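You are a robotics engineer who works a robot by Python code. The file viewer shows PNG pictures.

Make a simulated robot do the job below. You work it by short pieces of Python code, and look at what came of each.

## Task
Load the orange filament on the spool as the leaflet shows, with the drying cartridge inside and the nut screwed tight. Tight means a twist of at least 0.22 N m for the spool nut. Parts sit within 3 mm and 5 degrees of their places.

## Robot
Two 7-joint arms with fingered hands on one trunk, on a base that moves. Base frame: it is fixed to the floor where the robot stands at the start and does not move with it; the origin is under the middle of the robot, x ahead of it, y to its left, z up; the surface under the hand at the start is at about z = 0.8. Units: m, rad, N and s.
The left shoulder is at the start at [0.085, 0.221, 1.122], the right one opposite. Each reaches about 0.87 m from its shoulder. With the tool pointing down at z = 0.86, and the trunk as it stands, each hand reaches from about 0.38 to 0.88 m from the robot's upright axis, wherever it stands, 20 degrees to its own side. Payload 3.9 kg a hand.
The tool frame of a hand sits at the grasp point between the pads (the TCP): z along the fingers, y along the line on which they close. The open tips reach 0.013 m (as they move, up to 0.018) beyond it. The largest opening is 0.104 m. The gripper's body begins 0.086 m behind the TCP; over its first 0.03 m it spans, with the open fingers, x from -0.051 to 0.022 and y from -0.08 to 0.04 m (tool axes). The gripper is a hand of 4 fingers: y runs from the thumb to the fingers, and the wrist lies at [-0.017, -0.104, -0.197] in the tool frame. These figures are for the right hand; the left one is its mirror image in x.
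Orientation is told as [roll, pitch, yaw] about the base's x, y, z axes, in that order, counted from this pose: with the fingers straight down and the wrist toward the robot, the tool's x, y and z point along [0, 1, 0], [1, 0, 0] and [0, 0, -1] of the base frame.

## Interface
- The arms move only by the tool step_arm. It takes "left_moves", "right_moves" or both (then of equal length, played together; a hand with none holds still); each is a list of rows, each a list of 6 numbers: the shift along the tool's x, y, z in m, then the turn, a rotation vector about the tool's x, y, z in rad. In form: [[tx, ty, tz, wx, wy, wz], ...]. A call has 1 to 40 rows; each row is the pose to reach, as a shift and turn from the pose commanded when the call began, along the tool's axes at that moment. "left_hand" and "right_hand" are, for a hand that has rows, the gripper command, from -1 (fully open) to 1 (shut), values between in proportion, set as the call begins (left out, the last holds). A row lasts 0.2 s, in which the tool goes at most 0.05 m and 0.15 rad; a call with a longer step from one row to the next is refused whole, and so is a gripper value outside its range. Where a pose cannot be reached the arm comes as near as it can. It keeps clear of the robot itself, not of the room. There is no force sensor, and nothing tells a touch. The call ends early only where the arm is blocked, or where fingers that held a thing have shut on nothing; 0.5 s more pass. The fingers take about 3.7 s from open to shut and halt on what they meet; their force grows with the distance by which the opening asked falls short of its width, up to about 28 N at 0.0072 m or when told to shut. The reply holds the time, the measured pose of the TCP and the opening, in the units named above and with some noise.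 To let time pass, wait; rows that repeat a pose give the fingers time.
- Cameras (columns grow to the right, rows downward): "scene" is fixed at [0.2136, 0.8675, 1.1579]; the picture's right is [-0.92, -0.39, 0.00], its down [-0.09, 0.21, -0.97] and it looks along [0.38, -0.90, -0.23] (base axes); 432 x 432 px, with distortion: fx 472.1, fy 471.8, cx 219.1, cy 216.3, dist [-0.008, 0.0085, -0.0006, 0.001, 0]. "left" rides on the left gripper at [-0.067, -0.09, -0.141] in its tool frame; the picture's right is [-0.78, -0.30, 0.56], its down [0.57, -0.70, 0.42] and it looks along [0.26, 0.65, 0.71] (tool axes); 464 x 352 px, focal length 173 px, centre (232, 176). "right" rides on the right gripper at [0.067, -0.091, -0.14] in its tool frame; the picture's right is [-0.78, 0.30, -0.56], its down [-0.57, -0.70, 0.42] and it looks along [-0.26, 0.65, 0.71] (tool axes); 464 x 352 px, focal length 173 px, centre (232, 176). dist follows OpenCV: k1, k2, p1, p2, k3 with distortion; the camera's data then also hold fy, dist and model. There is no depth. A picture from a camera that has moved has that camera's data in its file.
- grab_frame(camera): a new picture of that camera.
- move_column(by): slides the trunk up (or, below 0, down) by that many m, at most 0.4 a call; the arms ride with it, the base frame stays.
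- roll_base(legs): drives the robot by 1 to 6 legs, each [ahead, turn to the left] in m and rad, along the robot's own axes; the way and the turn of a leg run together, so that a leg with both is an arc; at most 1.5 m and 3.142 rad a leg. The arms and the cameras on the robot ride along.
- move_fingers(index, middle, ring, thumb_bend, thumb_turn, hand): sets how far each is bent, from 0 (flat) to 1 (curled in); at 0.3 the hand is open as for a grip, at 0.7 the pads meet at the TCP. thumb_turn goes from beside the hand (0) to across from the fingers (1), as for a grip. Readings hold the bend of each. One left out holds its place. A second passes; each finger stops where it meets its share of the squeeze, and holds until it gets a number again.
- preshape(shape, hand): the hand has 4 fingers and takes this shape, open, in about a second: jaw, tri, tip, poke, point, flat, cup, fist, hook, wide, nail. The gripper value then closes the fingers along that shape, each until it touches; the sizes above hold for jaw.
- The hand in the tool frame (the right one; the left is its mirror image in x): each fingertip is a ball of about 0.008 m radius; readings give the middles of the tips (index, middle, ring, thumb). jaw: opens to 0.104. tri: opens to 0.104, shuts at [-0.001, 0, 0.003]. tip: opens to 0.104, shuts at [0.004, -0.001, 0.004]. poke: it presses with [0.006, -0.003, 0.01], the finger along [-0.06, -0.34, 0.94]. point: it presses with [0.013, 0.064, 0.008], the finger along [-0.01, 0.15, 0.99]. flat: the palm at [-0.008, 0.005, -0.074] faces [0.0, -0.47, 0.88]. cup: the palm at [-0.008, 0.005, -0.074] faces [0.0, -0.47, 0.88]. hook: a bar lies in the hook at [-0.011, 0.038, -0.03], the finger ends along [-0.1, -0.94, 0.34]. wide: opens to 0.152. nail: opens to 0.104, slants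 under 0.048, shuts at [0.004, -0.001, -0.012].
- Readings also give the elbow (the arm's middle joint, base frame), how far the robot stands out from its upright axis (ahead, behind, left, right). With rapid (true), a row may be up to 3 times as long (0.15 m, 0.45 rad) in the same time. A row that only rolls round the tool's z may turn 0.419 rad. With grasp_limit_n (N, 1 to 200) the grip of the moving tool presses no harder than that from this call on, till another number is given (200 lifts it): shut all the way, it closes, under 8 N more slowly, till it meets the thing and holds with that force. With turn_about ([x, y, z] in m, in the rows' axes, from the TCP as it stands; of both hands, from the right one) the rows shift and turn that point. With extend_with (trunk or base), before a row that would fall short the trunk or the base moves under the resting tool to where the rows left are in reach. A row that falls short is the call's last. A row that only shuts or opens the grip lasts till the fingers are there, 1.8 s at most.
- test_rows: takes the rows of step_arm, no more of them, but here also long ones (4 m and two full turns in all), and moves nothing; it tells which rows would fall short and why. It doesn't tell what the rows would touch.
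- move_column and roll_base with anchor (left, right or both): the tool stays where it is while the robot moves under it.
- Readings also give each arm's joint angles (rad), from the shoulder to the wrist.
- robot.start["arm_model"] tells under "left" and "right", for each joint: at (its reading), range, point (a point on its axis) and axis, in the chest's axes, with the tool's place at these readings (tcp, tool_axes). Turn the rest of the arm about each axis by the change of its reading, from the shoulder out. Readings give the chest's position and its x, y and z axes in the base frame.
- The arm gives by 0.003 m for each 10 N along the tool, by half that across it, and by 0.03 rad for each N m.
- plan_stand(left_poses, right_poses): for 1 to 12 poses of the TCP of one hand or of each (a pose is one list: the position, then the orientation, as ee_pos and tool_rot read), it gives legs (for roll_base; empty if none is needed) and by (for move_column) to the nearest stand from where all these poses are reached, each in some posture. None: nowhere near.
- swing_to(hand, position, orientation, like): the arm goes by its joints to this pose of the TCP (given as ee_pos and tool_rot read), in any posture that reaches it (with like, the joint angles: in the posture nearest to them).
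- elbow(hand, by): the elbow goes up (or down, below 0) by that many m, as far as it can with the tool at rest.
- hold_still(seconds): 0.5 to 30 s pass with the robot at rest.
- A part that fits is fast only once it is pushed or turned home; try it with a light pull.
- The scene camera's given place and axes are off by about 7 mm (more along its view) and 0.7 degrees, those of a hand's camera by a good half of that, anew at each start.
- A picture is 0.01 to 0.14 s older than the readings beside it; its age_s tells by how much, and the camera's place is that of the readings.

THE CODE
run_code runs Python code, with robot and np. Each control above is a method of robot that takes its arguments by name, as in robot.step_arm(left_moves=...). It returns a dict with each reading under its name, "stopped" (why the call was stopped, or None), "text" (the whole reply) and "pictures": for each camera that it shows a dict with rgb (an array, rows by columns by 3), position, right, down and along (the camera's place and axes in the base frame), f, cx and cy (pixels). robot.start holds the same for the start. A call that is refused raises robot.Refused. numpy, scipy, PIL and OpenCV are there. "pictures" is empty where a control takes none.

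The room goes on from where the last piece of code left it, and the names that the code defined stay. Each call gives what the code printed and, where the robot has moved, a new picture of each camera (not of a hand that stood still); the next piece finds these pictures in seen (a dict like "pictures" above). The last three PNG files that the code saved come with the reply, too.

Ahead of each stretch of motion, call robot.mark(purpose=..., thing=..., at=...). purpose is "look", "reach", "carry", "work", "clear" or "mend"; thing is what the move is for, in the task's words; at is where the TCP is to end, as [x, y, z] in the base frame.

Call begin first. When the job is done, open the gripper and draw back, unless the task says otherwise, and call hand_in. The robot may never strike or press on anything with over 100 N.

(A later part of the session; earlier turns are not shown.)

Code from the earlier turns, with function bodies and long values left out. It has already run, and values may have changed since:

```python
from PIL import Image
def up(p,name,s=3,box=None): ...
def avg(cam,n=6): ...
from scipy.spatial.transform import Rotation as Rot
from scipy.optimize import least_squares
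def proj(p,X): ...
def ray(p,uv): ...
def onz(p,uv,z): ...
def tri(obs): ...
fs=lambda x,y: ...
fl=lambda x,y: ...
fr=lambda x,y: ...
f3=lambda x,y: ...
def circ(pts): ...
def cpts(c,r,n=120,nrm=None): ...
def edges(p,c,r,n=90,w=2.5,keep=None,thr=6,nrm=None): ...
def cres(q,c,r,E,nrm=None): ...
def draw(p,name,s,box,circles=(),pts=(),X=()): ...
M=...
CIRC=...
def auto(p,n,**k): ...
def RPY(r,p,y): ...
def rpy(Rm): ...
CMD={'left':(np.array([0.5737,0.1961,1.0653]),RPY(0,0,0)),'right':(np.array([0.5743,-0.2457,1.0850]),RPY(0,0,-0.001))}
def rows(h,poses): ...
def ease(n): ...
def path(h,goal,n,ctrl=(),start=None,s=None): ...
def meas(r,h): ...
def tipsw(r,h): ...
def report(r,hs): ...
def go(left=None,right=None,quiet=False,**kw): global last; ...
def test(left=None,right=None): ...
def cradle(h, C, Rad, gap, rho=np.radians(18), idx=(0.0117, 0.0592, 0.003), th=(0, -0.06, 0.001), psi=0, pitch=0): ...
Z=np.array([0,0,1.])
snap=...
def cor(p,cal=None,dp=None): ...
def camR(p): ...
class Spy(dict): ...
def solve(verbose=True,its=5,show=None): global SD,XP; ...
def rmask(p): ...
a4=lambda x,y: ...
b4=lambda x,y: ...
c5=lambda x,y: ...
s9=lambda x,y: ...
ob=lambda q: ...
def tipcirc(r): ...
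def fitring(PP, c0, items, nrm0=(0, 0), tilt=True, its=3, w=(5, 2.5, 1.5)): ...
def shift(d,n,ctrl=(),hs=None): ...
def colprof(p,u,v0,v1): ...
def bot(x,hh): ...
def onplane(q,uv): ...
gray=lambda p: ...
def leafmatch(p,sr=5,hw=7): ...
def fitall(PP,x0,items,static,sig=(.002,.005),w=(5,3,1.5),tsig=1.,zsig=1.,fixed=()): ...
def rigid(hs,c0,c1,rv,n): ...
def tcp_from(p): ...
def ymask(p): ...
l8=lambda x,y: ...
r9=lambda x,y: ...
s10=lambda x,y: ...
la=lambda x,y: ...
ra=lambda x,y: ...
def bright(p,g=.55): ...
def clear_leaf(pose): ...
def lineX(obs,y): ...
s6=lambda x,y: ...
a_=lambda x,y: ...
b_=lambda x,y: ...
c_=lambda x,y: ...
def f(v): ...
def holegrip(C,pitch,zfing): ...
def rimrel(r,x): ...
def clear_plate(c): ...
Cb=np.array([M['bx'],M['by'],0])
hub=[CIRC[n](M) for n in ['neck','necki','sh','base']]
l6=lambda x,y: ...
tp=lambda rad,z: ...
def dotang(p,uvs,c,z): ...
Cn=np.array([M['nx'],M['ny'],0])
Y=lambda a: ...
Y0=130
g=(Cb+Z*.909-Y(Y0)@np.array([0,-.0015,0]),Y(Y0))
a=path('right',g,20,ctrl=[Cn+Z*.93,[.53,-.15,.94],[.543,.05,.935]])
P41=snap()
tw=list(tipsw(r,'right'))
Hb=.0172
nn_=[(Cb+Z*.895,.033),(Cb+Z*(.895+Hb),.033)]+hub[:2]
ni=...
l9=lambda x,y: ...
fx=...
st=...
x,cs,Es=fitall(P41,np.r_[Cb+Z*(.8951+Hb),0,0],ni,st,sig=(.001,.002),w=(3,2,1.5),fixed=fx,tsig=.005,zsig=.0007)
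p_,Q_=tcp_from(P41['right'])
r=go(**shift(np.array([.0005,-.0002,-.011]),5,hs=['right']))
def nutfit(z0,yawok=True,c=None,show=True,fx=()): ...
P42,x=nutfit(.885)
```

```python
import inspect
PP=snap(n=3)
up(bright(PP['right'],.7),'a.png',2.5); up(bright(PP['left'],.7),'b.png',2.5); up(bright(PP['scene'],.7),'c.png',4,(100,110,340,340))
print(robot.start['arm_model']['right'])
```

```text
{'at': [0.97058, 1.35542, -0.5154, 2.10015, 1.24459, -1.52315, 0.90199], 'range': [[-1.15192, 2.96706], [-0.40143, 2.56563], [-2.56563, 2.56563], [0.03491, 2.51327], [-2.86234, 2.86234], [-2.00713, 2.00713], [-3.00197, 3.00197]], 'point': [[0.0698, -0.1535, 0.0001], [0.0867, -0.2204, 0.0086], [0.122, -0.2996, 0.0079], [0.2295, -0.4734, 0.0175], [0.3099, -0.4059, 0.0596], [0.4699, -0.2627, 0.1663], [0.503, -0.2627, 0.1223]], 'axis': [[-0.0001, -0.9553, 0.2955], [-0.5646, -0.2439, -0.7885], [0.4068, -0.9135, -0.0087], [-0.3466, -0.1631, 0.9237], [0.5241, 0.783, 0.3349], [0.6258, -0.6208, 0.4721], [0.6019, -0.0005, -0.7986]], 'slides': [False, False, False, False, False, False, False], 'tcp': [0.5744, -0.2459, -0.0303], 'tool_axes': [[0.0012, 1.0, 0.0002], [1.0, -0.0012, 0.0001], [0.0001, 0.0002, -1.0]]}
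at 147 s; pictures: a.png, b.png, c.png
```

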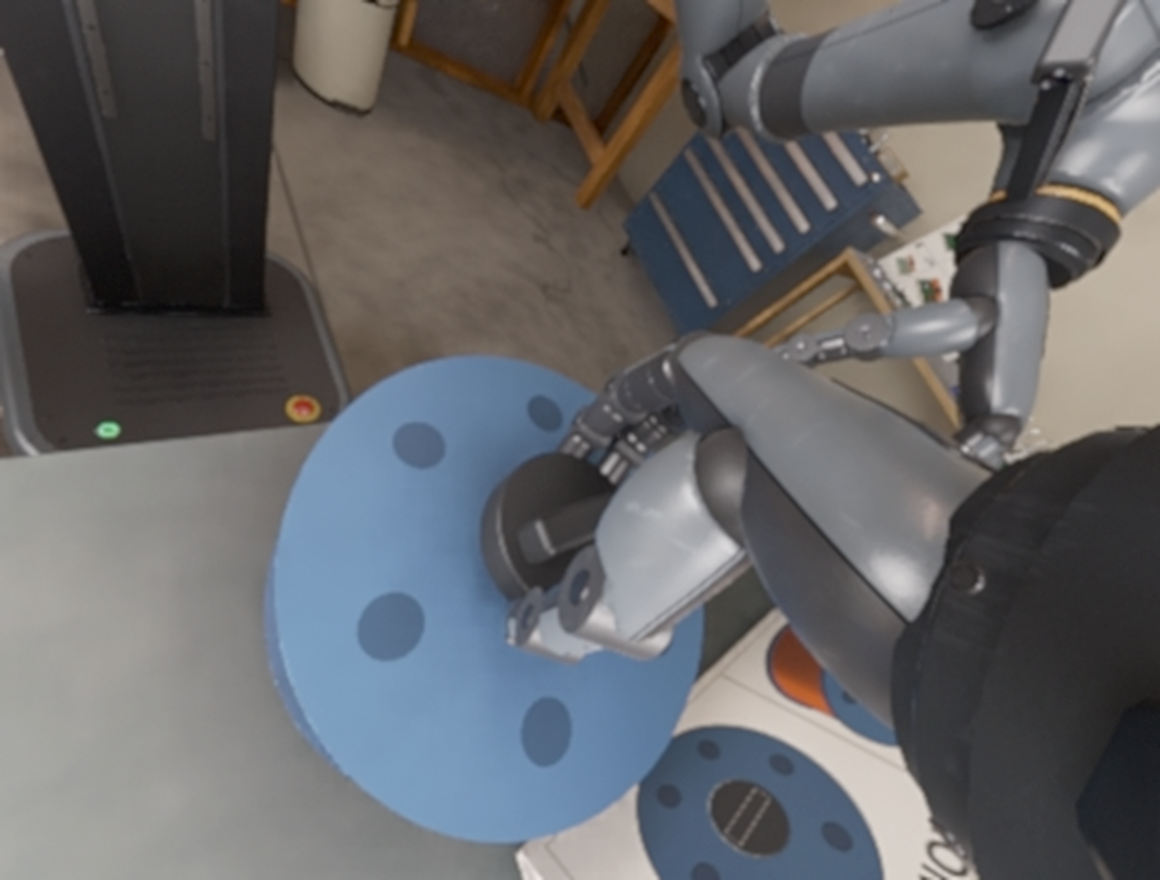

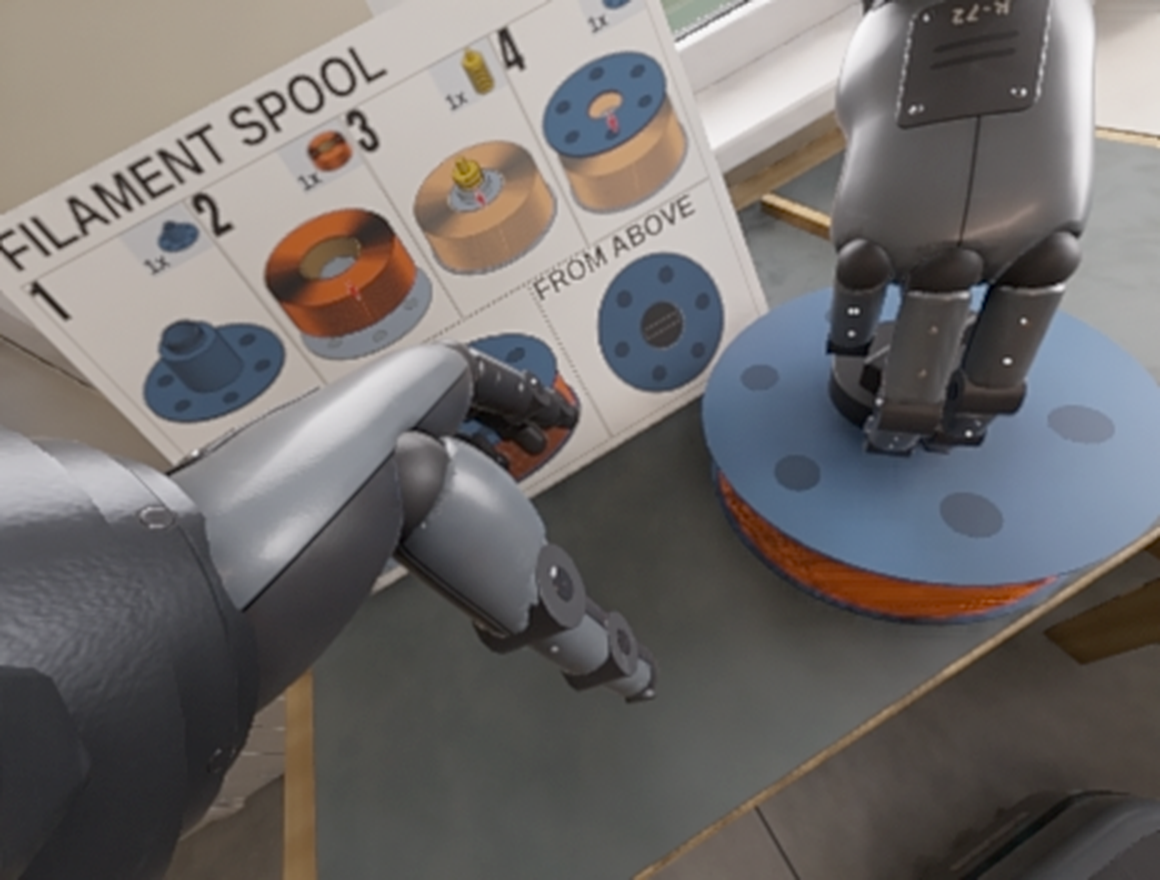

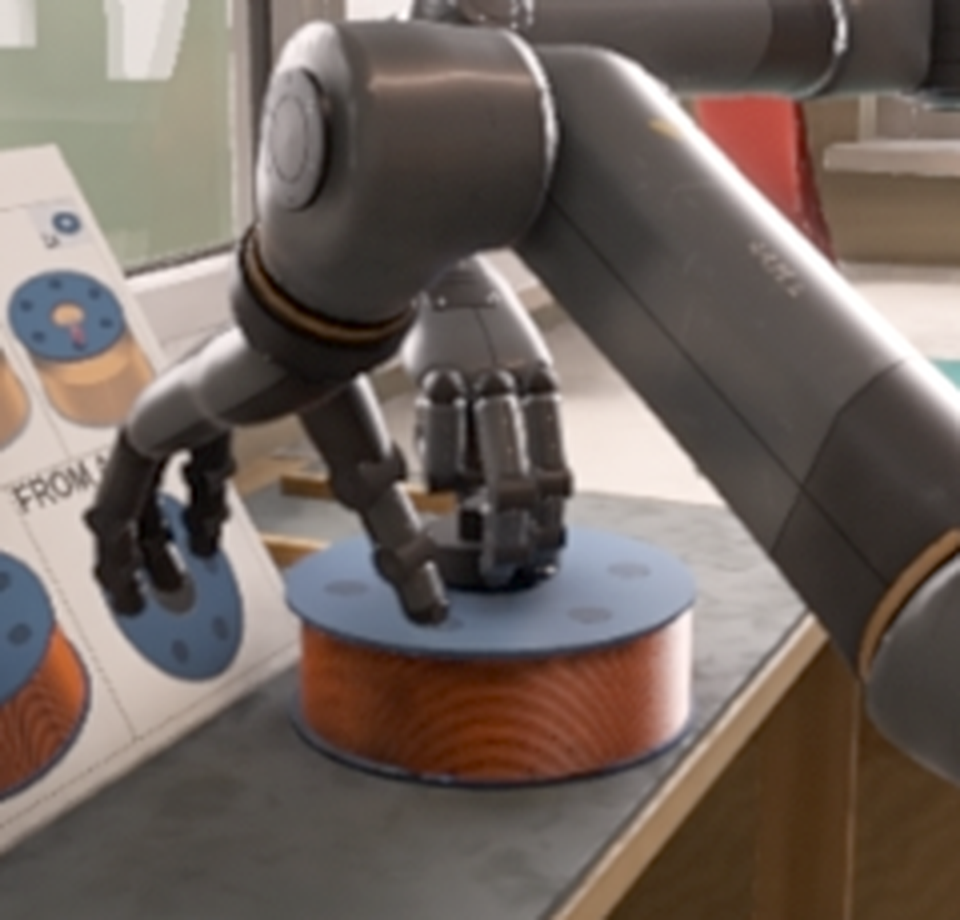

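```python
REF=PP
robot.mark(purpose='carry',thing='spool nut',at=[0.5426,0.0616,0.895])
r=go(**shift(np.array([0,0,-0.003]),3,hs=['right']))
PP=snap(n=3)
def side(a,b,name,s,box,g=.7):
    ims=[Image.fromarray(bright(p,g)['rgb']).crop(box) for p in (a,b)]
    ims=[i.resize((int(i.width*s),int(i.height*s)),Image.BICUBIC) for i in ims]
    o=Image.new('RGB',(ims[0].width*2,ims[0].height)); o.paste(ims[0],(0,0)); o.paste(ims[1],(ims[0].width,0)); o.save(name)
side(REF['right'],PP['right'],'a.png',6,(180,160,290,280))
side(REF['left'],PP['left'],'b.png',6,(315,100,425,200))
side(REF['scene'],PP['scene'],'c.png',11,(190,215,250,275))
```

```text
t 148.1 stopped None chest [-0.0009, -0.0002, 1.1164]
right pos [0.5435 0.0618 0.8962] err mm [0.9 0.2 1.2] rot err [ 0.0058  0.0009 -0.0029] w 0.0598 bend [0.49, 0.48, 1.0, 0.46, 0.99]
   tips [[0.0102, 0.0349, 0.0037], [-0.0107, 0.0379, 0.004], [-0.0301, -0.0043, -0.0649], [0.0007, -0.0405, 0.0032]] q [1.484, 0.529, -1.257, 1.269, 2.182, -1.37, -1.311] elbow [0.3788, -0.2597, 1.1296]
at 148 s; pictures: scene, a.png, b.png, c.png
```

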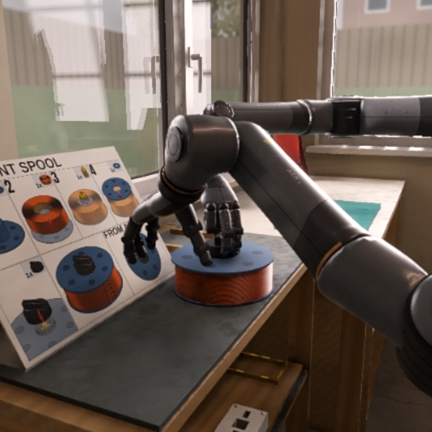

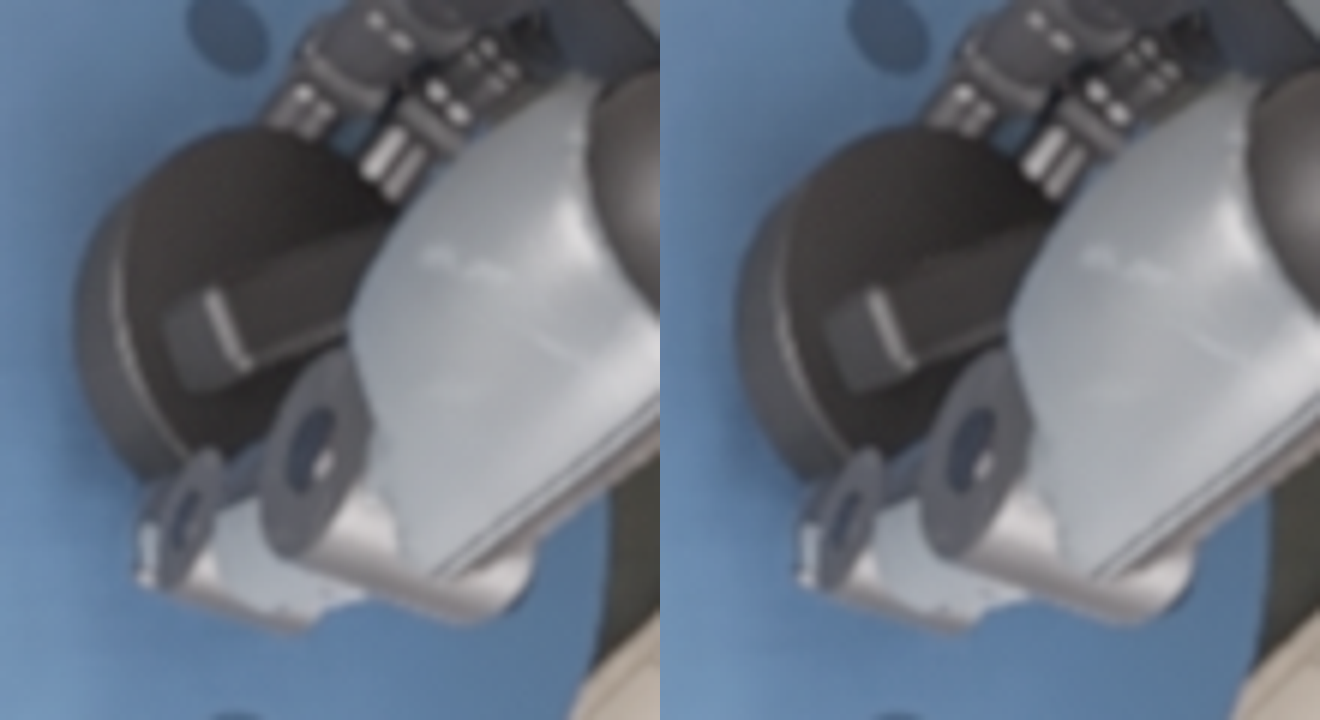

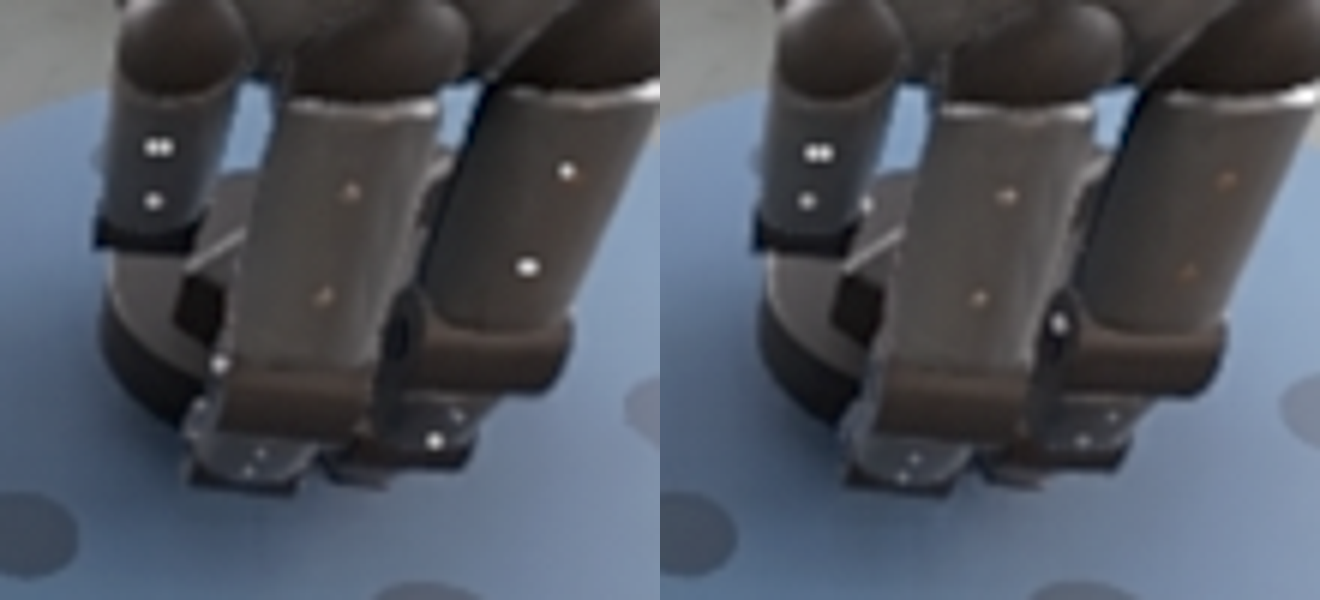

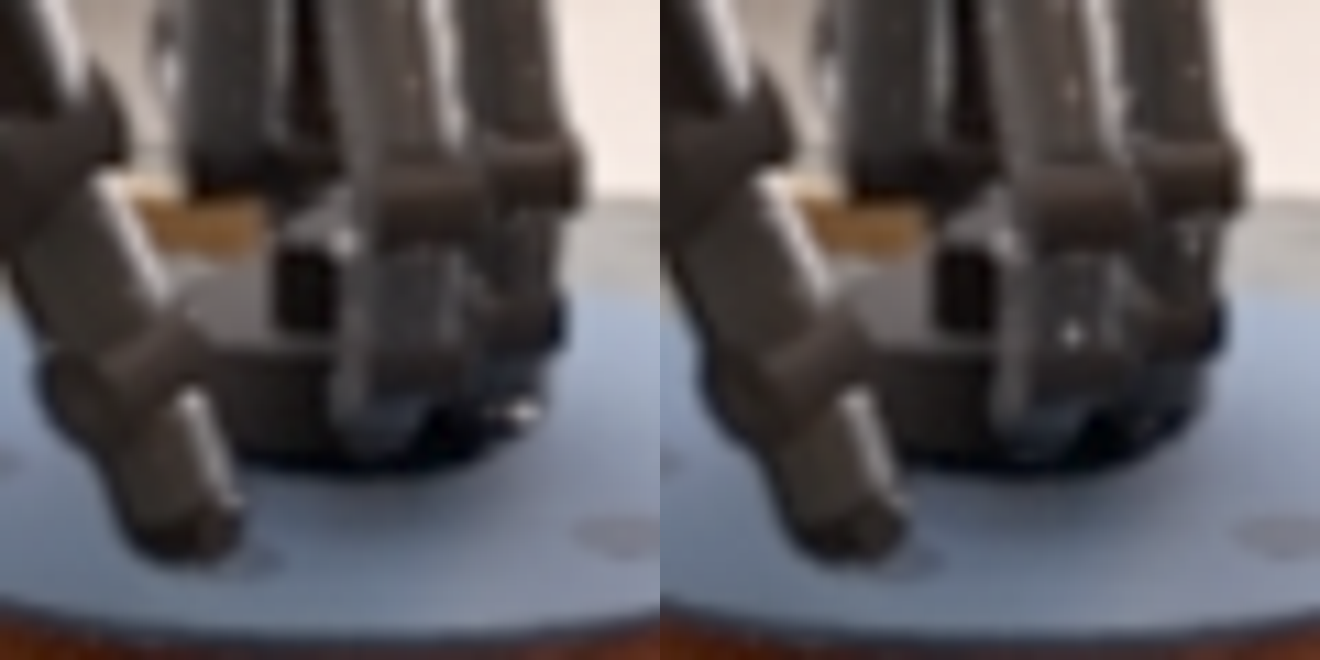

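```python
NT=np.array([-0.0013,-0.002,0])
def stroke(deg,dz,n,nt=None,dxy=(0,0)):
    p,Q=CMD['right']; c=p+Q@(NT if nt is None else nt)
    return rigid(['right'],c,c+np.array([dxy[0],dxy[1],dz]),[0,0,np.radians(deg)],n)
d=stroke(-170,0,32); test(**d)
d=stroke(-80,0,15)
robot.mark(purpose='work',thing='spool nut',at=list(map(float,d['right'][-1][0])))
P0=PP
r=go(**d)
PP=snap(n=3)
side(REF['right'],PP['right'],'a.png',3,(90,130,310,345))
side(REF['left'],PP['left'],'b.png',3.5,(274,90,464,260))
side(REF['scene'],PP['scene'],'c.png',5.5,(165,205,285,315))
```

```text
every row is in reach
right fingertips at the last pose, as now bent (base frame): [[0.581, 0.046, 0.891], [0.569, 0.028, 0.891], [0.525, 0.04, 0.96], [0.516, 0.087, 0.892]]
t 153.5 stopped None chest [0.0001, 0.0009, 1.116]
right pos [0.5451 0.0641 0.8965] err mm [-0.1  0.8  1.5] rot err [ 0.0064 -0.0001  0.0023] w 0.06 bend [0.48, 0.48, 1.0, 0.46, 0.99]
   tips [[0.0102, 0.0349, 0.0037], [-0.011, 0.0362, 0.0038], [-0.0301, -0.0043, -0.0649], [0.0007, -0.0405, 0.0032]] q [1.77, 0.855, -1.819, 1.976, 1.166, -0.562, 0.901] elbow [0.3482, -0.3243, 1.2204]
at 154 s; pictures: scene, right, a.png, b.png, c.png
```

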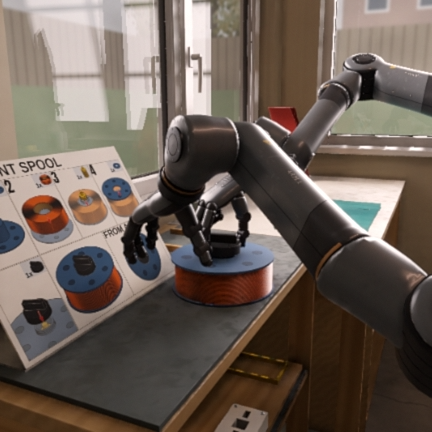

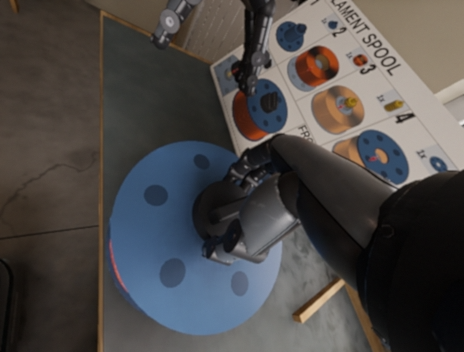

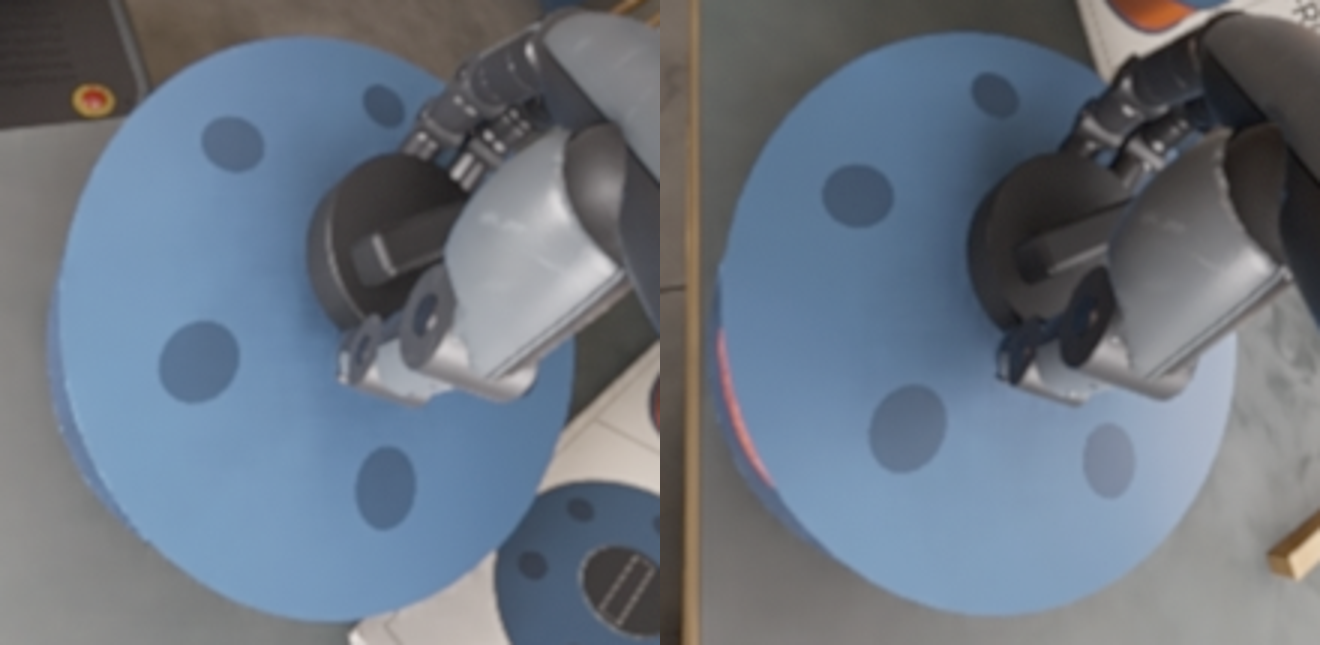

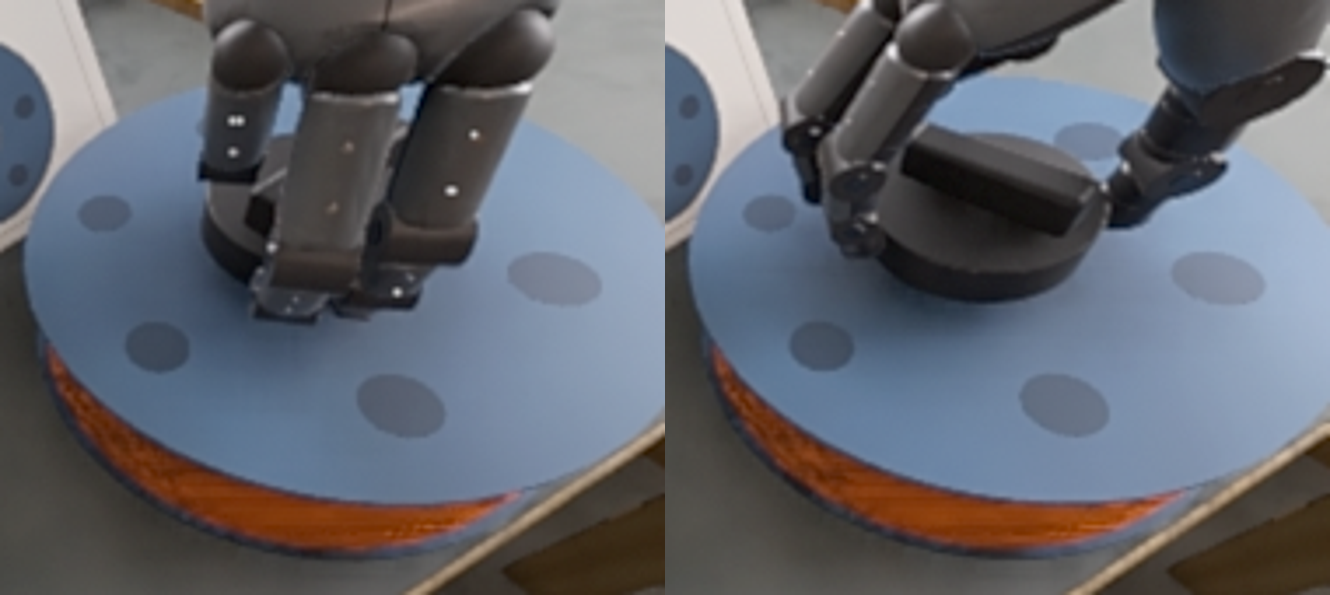

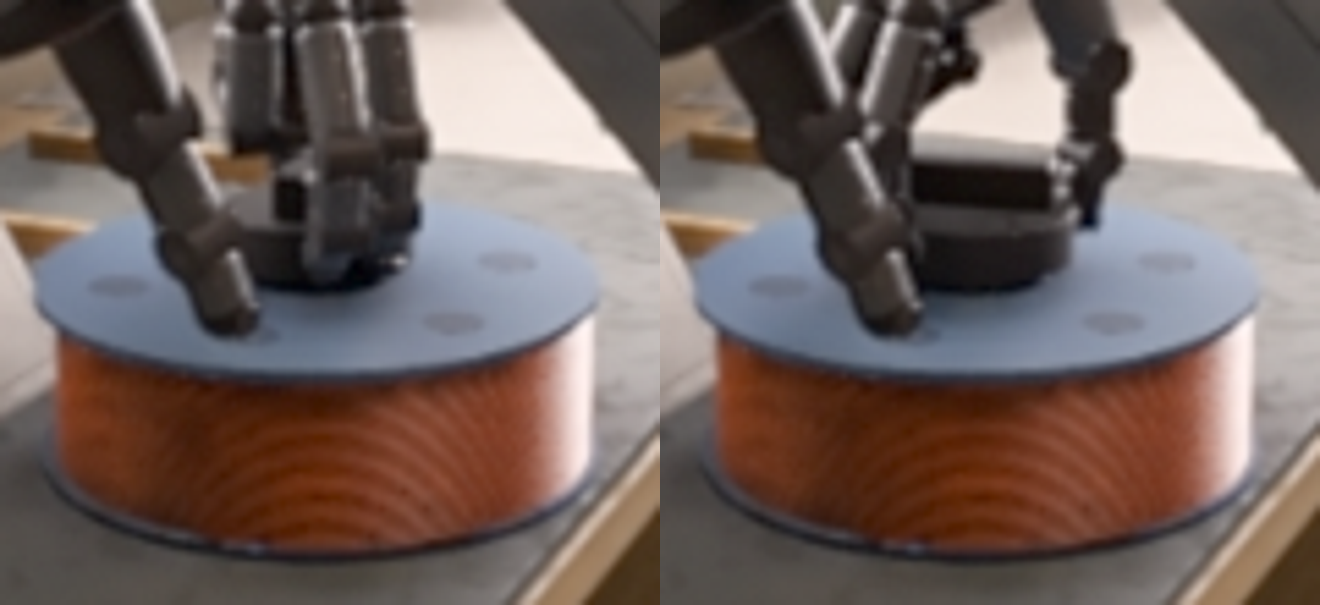

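```python
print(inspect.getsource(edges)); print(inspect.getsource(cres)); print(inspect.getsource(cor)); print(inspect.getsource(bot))
P1=PP
ni2=[('left',0,.033,lambda u,P:P[1]<0.045 and P[0]<0.54),('left',-Hb,.033,lambda u,P:P[1]>0.07 and P[0]<0.55),('scene',-Hb,.033,lambda u,P:P[1]>0.075 and P[0]<0.553)]
st=[('left','top',lambda u,P:P[0]>.55 and P[1]>0)]
Q2={k:PP[k] for k in ('left','scene')}
x,cs,Es=fitall(Q2,np.r_[Cb+Z*(0.8825+Hb),0,0],ni2,st,sig=(.001,.002),w=(3,2,1.5),tsig=.005,zsig=.005)
print(bot(x,Hb), Cb)
draw(bright(PP['left'],.6),'a.png',12,(315,110,415,190),cs,Es['left']);draw(bright(PP['scene'],.6),'c.png',18,(190,215,250,275),cs,Es['scene'])
up(bright(PP['scene'],.45),'b.png',18,(190,215,250,275))
```

```text
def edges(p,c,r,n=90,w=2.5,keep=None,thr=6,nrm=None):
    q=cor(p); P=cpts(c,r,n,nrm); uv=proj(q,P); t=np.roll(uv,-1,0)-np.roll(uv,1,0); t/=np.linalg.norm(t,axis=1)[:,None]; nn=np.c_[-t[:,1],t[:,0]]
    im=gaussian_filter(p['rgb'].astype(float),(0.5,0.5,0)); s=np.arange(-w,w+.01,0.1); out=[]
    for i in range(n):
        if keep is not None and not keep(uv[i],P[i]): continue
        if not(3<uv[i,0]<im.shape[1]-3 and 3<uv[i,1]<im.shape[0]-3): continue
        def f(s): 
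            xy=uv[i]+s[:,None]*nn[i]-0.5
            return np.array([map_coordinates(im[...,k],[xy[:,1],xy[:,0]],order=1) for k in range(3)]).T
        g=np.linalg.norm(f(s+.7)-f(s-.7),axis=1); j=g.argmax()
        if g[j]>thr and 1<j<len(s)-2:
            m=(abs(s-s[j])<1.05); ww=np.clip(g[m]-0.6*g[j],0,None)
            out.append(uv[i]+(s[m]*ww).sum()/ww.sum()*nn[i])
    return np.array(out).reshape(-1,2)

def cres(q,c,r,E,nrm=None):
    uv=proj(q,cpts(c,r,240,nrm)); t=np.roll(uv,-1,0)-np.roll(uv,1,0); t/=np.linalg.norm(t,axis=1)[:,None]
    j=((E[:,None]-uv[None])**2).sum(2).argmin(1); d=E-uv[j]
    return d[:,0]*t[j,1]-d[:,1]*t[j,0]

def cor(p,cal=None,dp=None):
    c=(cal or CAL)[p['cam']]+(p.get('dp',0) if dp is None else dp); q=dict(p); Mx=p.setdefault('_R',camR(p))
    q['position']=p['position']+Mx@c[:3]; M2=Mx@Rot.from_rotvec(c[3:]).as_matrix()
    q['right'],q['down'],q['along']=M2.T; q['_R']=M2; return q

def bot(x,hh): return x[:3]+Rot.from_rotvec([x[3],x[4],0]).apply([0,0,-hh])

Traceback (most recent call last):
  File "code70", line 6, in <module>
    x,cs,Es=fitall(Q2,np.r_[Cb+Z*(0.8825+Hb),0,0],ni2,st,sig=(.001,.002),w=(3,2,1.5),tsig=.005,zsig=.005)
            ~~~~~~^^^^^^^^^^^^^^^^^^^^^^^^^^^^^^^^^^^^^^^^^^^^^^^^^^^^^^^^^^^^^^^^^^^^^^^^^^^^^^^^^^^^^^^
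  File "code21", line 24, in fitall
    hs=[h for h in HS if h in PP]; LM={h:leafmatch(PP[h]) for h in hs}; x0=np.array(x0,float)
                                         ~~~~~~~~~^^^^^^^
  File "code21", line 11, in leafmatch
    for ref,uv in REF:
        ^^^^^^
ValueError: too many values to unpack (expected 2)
at 154 s; pictures: none, as the robot has not moved
```

```python
PR=REF; REF=[]
def leafmatch(p): return []
st=[('left','top',lambda u,P:(P[0]>.55 and P[1]>0) or P[1]>.1)]
Q2={k:PP[k] for k in ('left','scene')}
x,cs,Es=fitall(Q2,np.r_[Cb+Z*(0.8825+Hb),0,0],ni2,st,sig=(.001,.002),w=(3,2,1.5),tsig=.005,zsig=.005)
print(bot(x,Hb), Cb)
draw(bright(PP['left'],.6),'a.png',12,(315,110,415,190),cs,Es['left']);draw(bright(PP['scene'],.6),'c.png',18,(190,215,250,275),cs,Es['scene'])
up(bright(PP['scene'],.45),'b.png',18,(190,215,250,275))
```

```text
fit [ 0.5427  0.0564  0.8938 -0.0067  0.0032] sd [0.0003 0.0006 0.0004 0.0046 0.0049] cost 28.0 [15, 19, 18, 38] {'left': 0}
 dp left [ 0.0004 -0.0008 -0.0015] [ 0.0013 -0.0006 -0.    ]
[0.5426 0.0563 0.8766] [0.5431 0.0607 0.    ]
at 154 s; pictures: a.png, c.png, b.png
```

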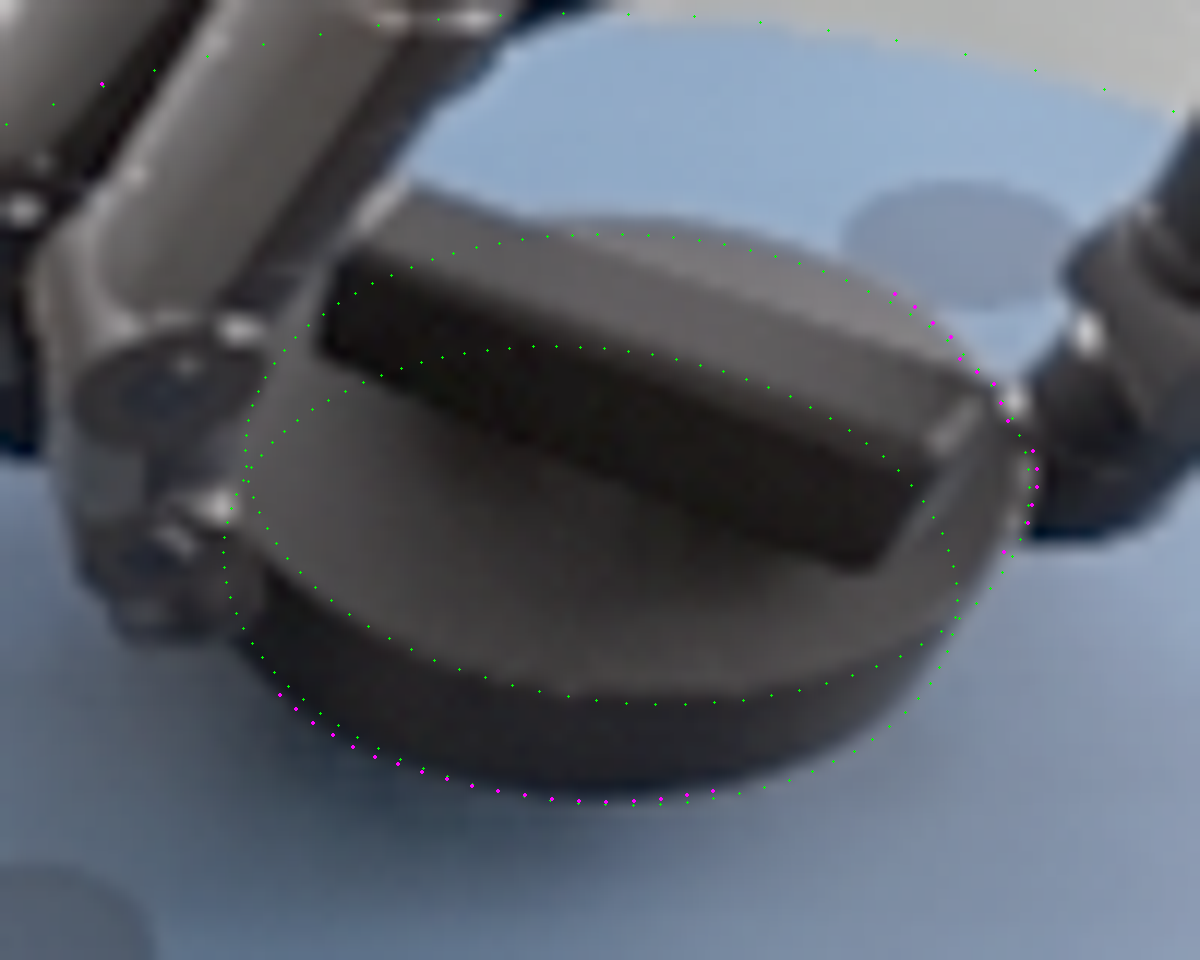

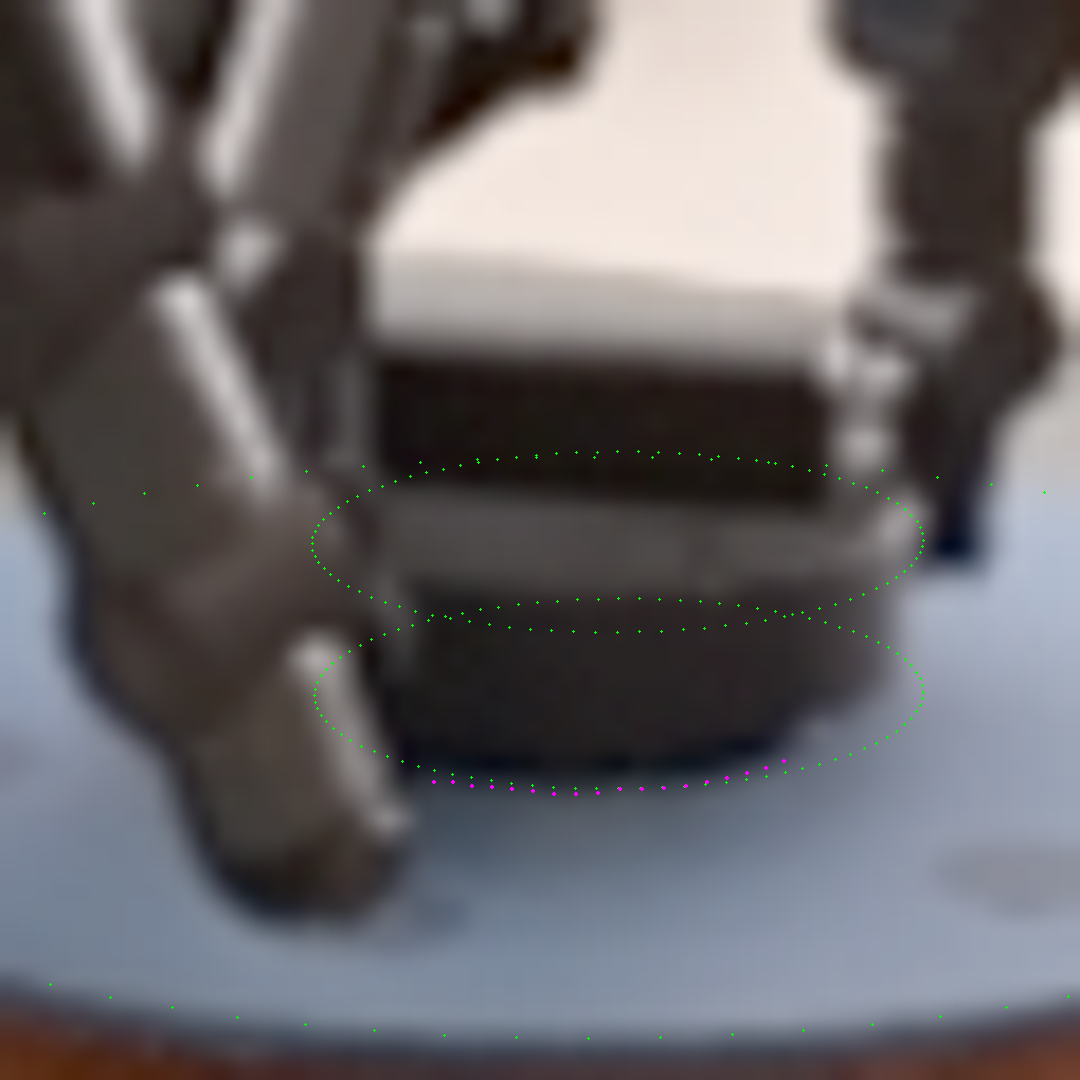

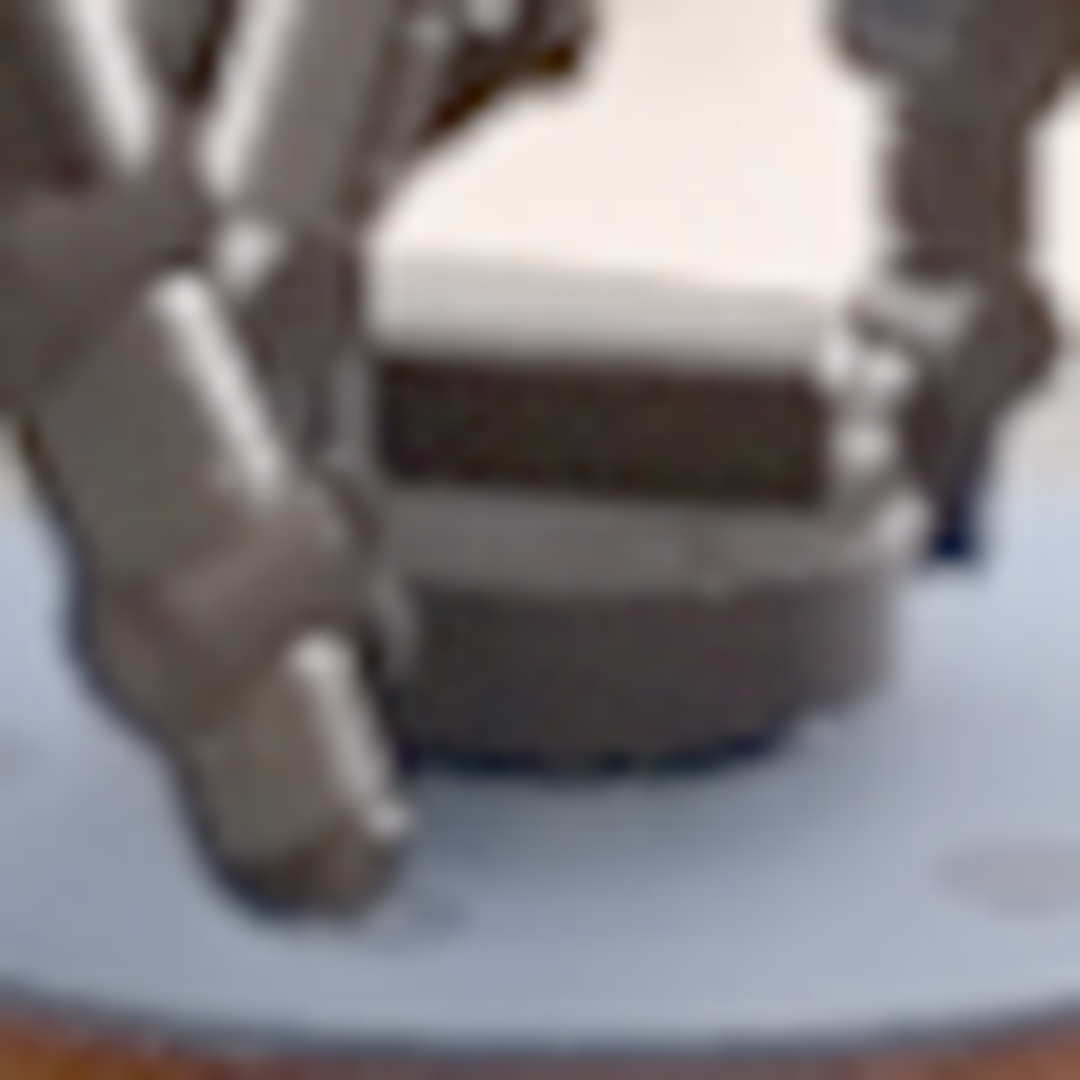

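```python
def dots(p,a0=32.5,c=None,rd=None,show=False):
    # centroids of the flange dots -> points on the flange plane
    q=cor(p); c=np.array([M['tx'],M['ty'],M['ztop']]) if c is None else c; out=[]
    im=p['rgb'].astype(float)
    for k in range(6):
        a=np.radians(a0+60*k); X=c+RD*np.array([np.cos(a),np.sin(a),0])
        ok=True
        for w in (3,2,1.2):
            E=edges(p,X,rd or 0.009,n=30,w=w,thr=4)
            if len(E)<18: ok=False;break
            s=least_squares(lambda v:cres(q,np.r_[v[:2],c[2]],v[2],E),np.r_[X[:2],rd or 0.009],x_scale=.002,loss='soft_l1',f_scale=.3); X=np.r_[s.x[:2],c[2]]
        if ok and np.std(s.fun)<.3 and len(E)>=24: out.append((k,X,s.x[2]))
    return out
print(M)
RD=0.068
for k,X,rr in dots(PP['left']): 
    d=X-np.array([M['tx'],M['ty'],M['ztop']]); print(k,X,rr,np.hypot(*d[:2]),np.degrees(np.arctan2(d[1],d[0]))%60)
for k,X,rr in dots(PP['right']): 
    d=X-np.array([M['tx'],M['ty'],M['ztop']]); print('R',k,X,rr,np.hypot(*d[:2]),np.degrees(np.arctan2(d[1],d[0]))%60)
```

```text
{'bx': 0.5431, 'by': 0.0607, 'zb': np.float64(0.8132792802743007), 'rb': np.float64(0.10005696636587098), 'zs': np.float64(0.8710000650459895), 'rs': np.float64(0.03969745279075357), 'zn': np.float64(0.8876426856281252), 'rn': 0.0254, 'rni': np.float64(0.02090574501664875), 'cx': np.float64(0.5539947287647321), 'cy': np.float64(0.27955853508958595), 'zc': np.float64(0.8669101020383271), 'rc': np.float64(0.0954180273634296), 'rci': np.float64(0.040470930037461696), 'zt': np.float64(0.8102952042431122), 'fx': np.float64(0.7598944951710137), 'fy': np.float64(-0.17620151023007338), 'zf': np.float64(0.8291579443167927), 'rf': np.float64(0.1000528159698205), 'rfi': np.float64(0.025744697183897238), 'kx': np.float64(0.60869042917453), 'ky': np.float64(-0.11950659647286009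), 'zk': np.float64(0.8812086543286801), 'rk': np.float64(0.006649795742538944), 'zkb': np.float64(0.8645373352859244), 'rkb': np.float64(0.0206319847492727), 'nx': np.float64(0.5269204567570137), 'ny': np.float64(-0.2368176517989343), 'znut': np.float64(0.8265658981373625), 'rnut': np.float64(0.03316306429195356), 'rco': np.float64(0.04380944194497344), 'tx': 0.544, 'ty': 0.0607, 'ztop': 0.8748}
at 154 s; pictures: none, as the robot has not moved
```

```python
c=np.array([M['tx'],M['ty'],M['ztop']])
PP['left'].pop('dp',None)
for u in [(769,213),(822,347),(1065,405),(1217,278),(1088,140)]:
    uv=np.array([274+(u[0]-665)/3.5,90+u[1]/3.5]); X=onz(cor(PP['left']),uv,c[2]); d=X-c; print(X,np.hypot(*d[:2]),np.degrees(np.arctan2(d[1],d[0]))%60)
print(onz(cor(PP['left']),np.array([274+(1020-665)/3.5,90+400/3.5]),c[2])-onz(cor(PP['left']),np.array([274+(1110-665)/3.5,90+410/3.5]),c[2]))
draw(bright(PP['left'],.6),'a.png',6,(274,90,464,260),[CIRC['top'](M),CIRC['base'](M),(Cb+Z*.8825,.033),(Cb+Z*(.8825+Hb),.033)])
```

```text
[0.603  0.0989 0.8748] 0.07029303577577153 32.922503976044865
[0.5396 0.1303 0.8748] 0.06969704522861637 33.5817147936085
[0.481  0.0913 0.8748] 0.07005927393742924 34.1445929314373
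[0.4855 0.0211 0.8748] 0.07061095607320761 34.07607425240195
[ 0.5493 -0.0107  0.8748] 0.07163834626263436 34.25154272745431
[0.0159 0.0155 0.    ]
at 154 s; pictures: a.png
```

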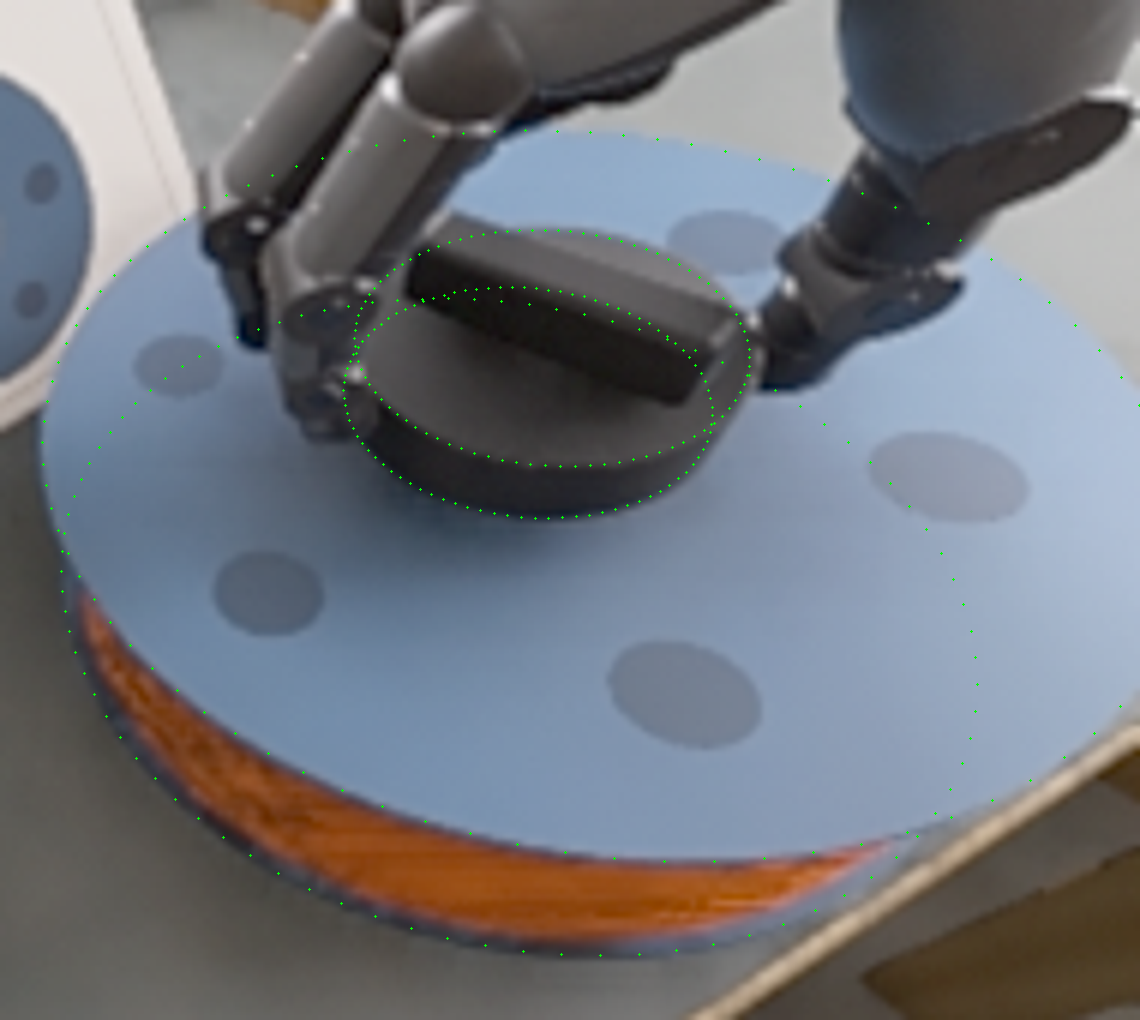

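```python
RD=0.07
G=dict(c=np.array([M['tx'],M['ty'],M['ztop']]),a=33.7,z=.8825)
def gauge(PP,show=True,cam='left'):
    p=PP[cam]; q=cor(p)
    D=dots(p,G['a'],G['c'],rd=.0105)
    if len(D)>=2:
        s=least_squares(lambda v:np.concatenate([X[:2]-v[:2]-RD*np.array([np.cos(v[2]+k*np.pi/3),np.sin(v[2]+k*np.pi/3)]) for k,X,rr in D]),np.r_[G['c'][:2],np.radians(G['a'])])
        G['c']=np.r_[s.x[:2],G['c'][2]]; G['a']=np.degrees(s.x[2])
    cc=G['c'].copy(); cc[2]=0; v=q['position']-cc; v[2]=0; v/=np.linalg.norm(v); t=np.cross(Z,v)
    x=np.array([G['z'],0.])
    for w in (2.5,1.5,1.2):
        c0=cc+t*x[1]
        E1=edges(p,c0+Z*x[0],.033,w=w,keep=lambda u,P:(P-cc)@v>.012)
        E2=edges(p,c0+Z*(x[0]+Hb),.033,w=w,keep=lambda u,P:abs((P-cc)@v)>.008)
        s=least_squares(lambda x:np.r_[cres(q,cc+t*x[1]+Z*x[0],.033,E1),cres(q,cc+t*x[1]+Z*(x[0]+Hb),.033,E2)],x,x_scale=.002,loss='cauchy',f_scale=.3); x=s.x
    G['z']=x[0]
    print('dots',[k for k,X,rr in D],'flange',G['c'][:2],'angle %.2f'%G['a'],'nut z %.4f gap %.1f mm side %.1f'%(x[0],1000*(x[0]-G['c'][2]),1000*x[1]),len(E1),len(E2))
    if show:
        draw(bright(p,.6),'a.png',5,(274,90,464,260),[(G['c'],.1),CIRC['base'](M)],[E1,E2],X=[X for k,X,rr in D])
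        side(PR['right'],PP['right'],'b.png',5,(180,160,290,280))
        side(P1['scene'],PP['scene'],'c.png',5,(165,205,285,315))
for P_ in (PR,P0,P1): gauge(P_,False)
d=stroke(-90,-0.0003,16)
robot.mark(purpose='work',thing='spool nut',at=list(map(float,d['right'][-1][0])))
r=go(**d)
PP=snap(n=3); gauge(PP)
```

```text
dots [0, 1, 2, 3] flange [0.5442 0.06  ] angle 33.49 nut z 0.8826 gap 7.8 mm side 0.0 19 24
dots [0, 1, 2, 3] flange [0.5442 0.0601] angle 33.49 nut z 0.8832 gap 8.4 mm side -0.4 23 31
dots [0, 1, 2, 3] flange [0.5442 0.0601] angle 33.42 nut z 0.8811 gap 6.3 mm side 1.6 30 60
t 157.1 stopped None chest [0.0006, 0.0002, 1.1152]
right pos [0.5472 0.0619 0.8952] err mm [-0.1  1.2  0.5] rot err [-0.005   0.0003  0.0011] w 0.058 bend [0.49, 0.48, 1.0, 0.48, 0.99]
   tips [[0.0102, 0.0349, 0.0037], [-0.011, 0.0362, 0.0038], [-0.0301, -0.0043, -0.0649], [0.0007, -0.0405, 0.0032]] q [1.758, 0.445, -1.66, 1.742, 1.264, -1.632, 2.358] elbow [0.375, -0.2143, 1.1873]
dots [0, 1, 2, 3] flange [0.5445 0.0618] angle 33.51 nut z 0.8811 gap 6.3 mm side 0.2 19 43
at 157 s; pictures: scene, right, a.png, b.png, c.png
```

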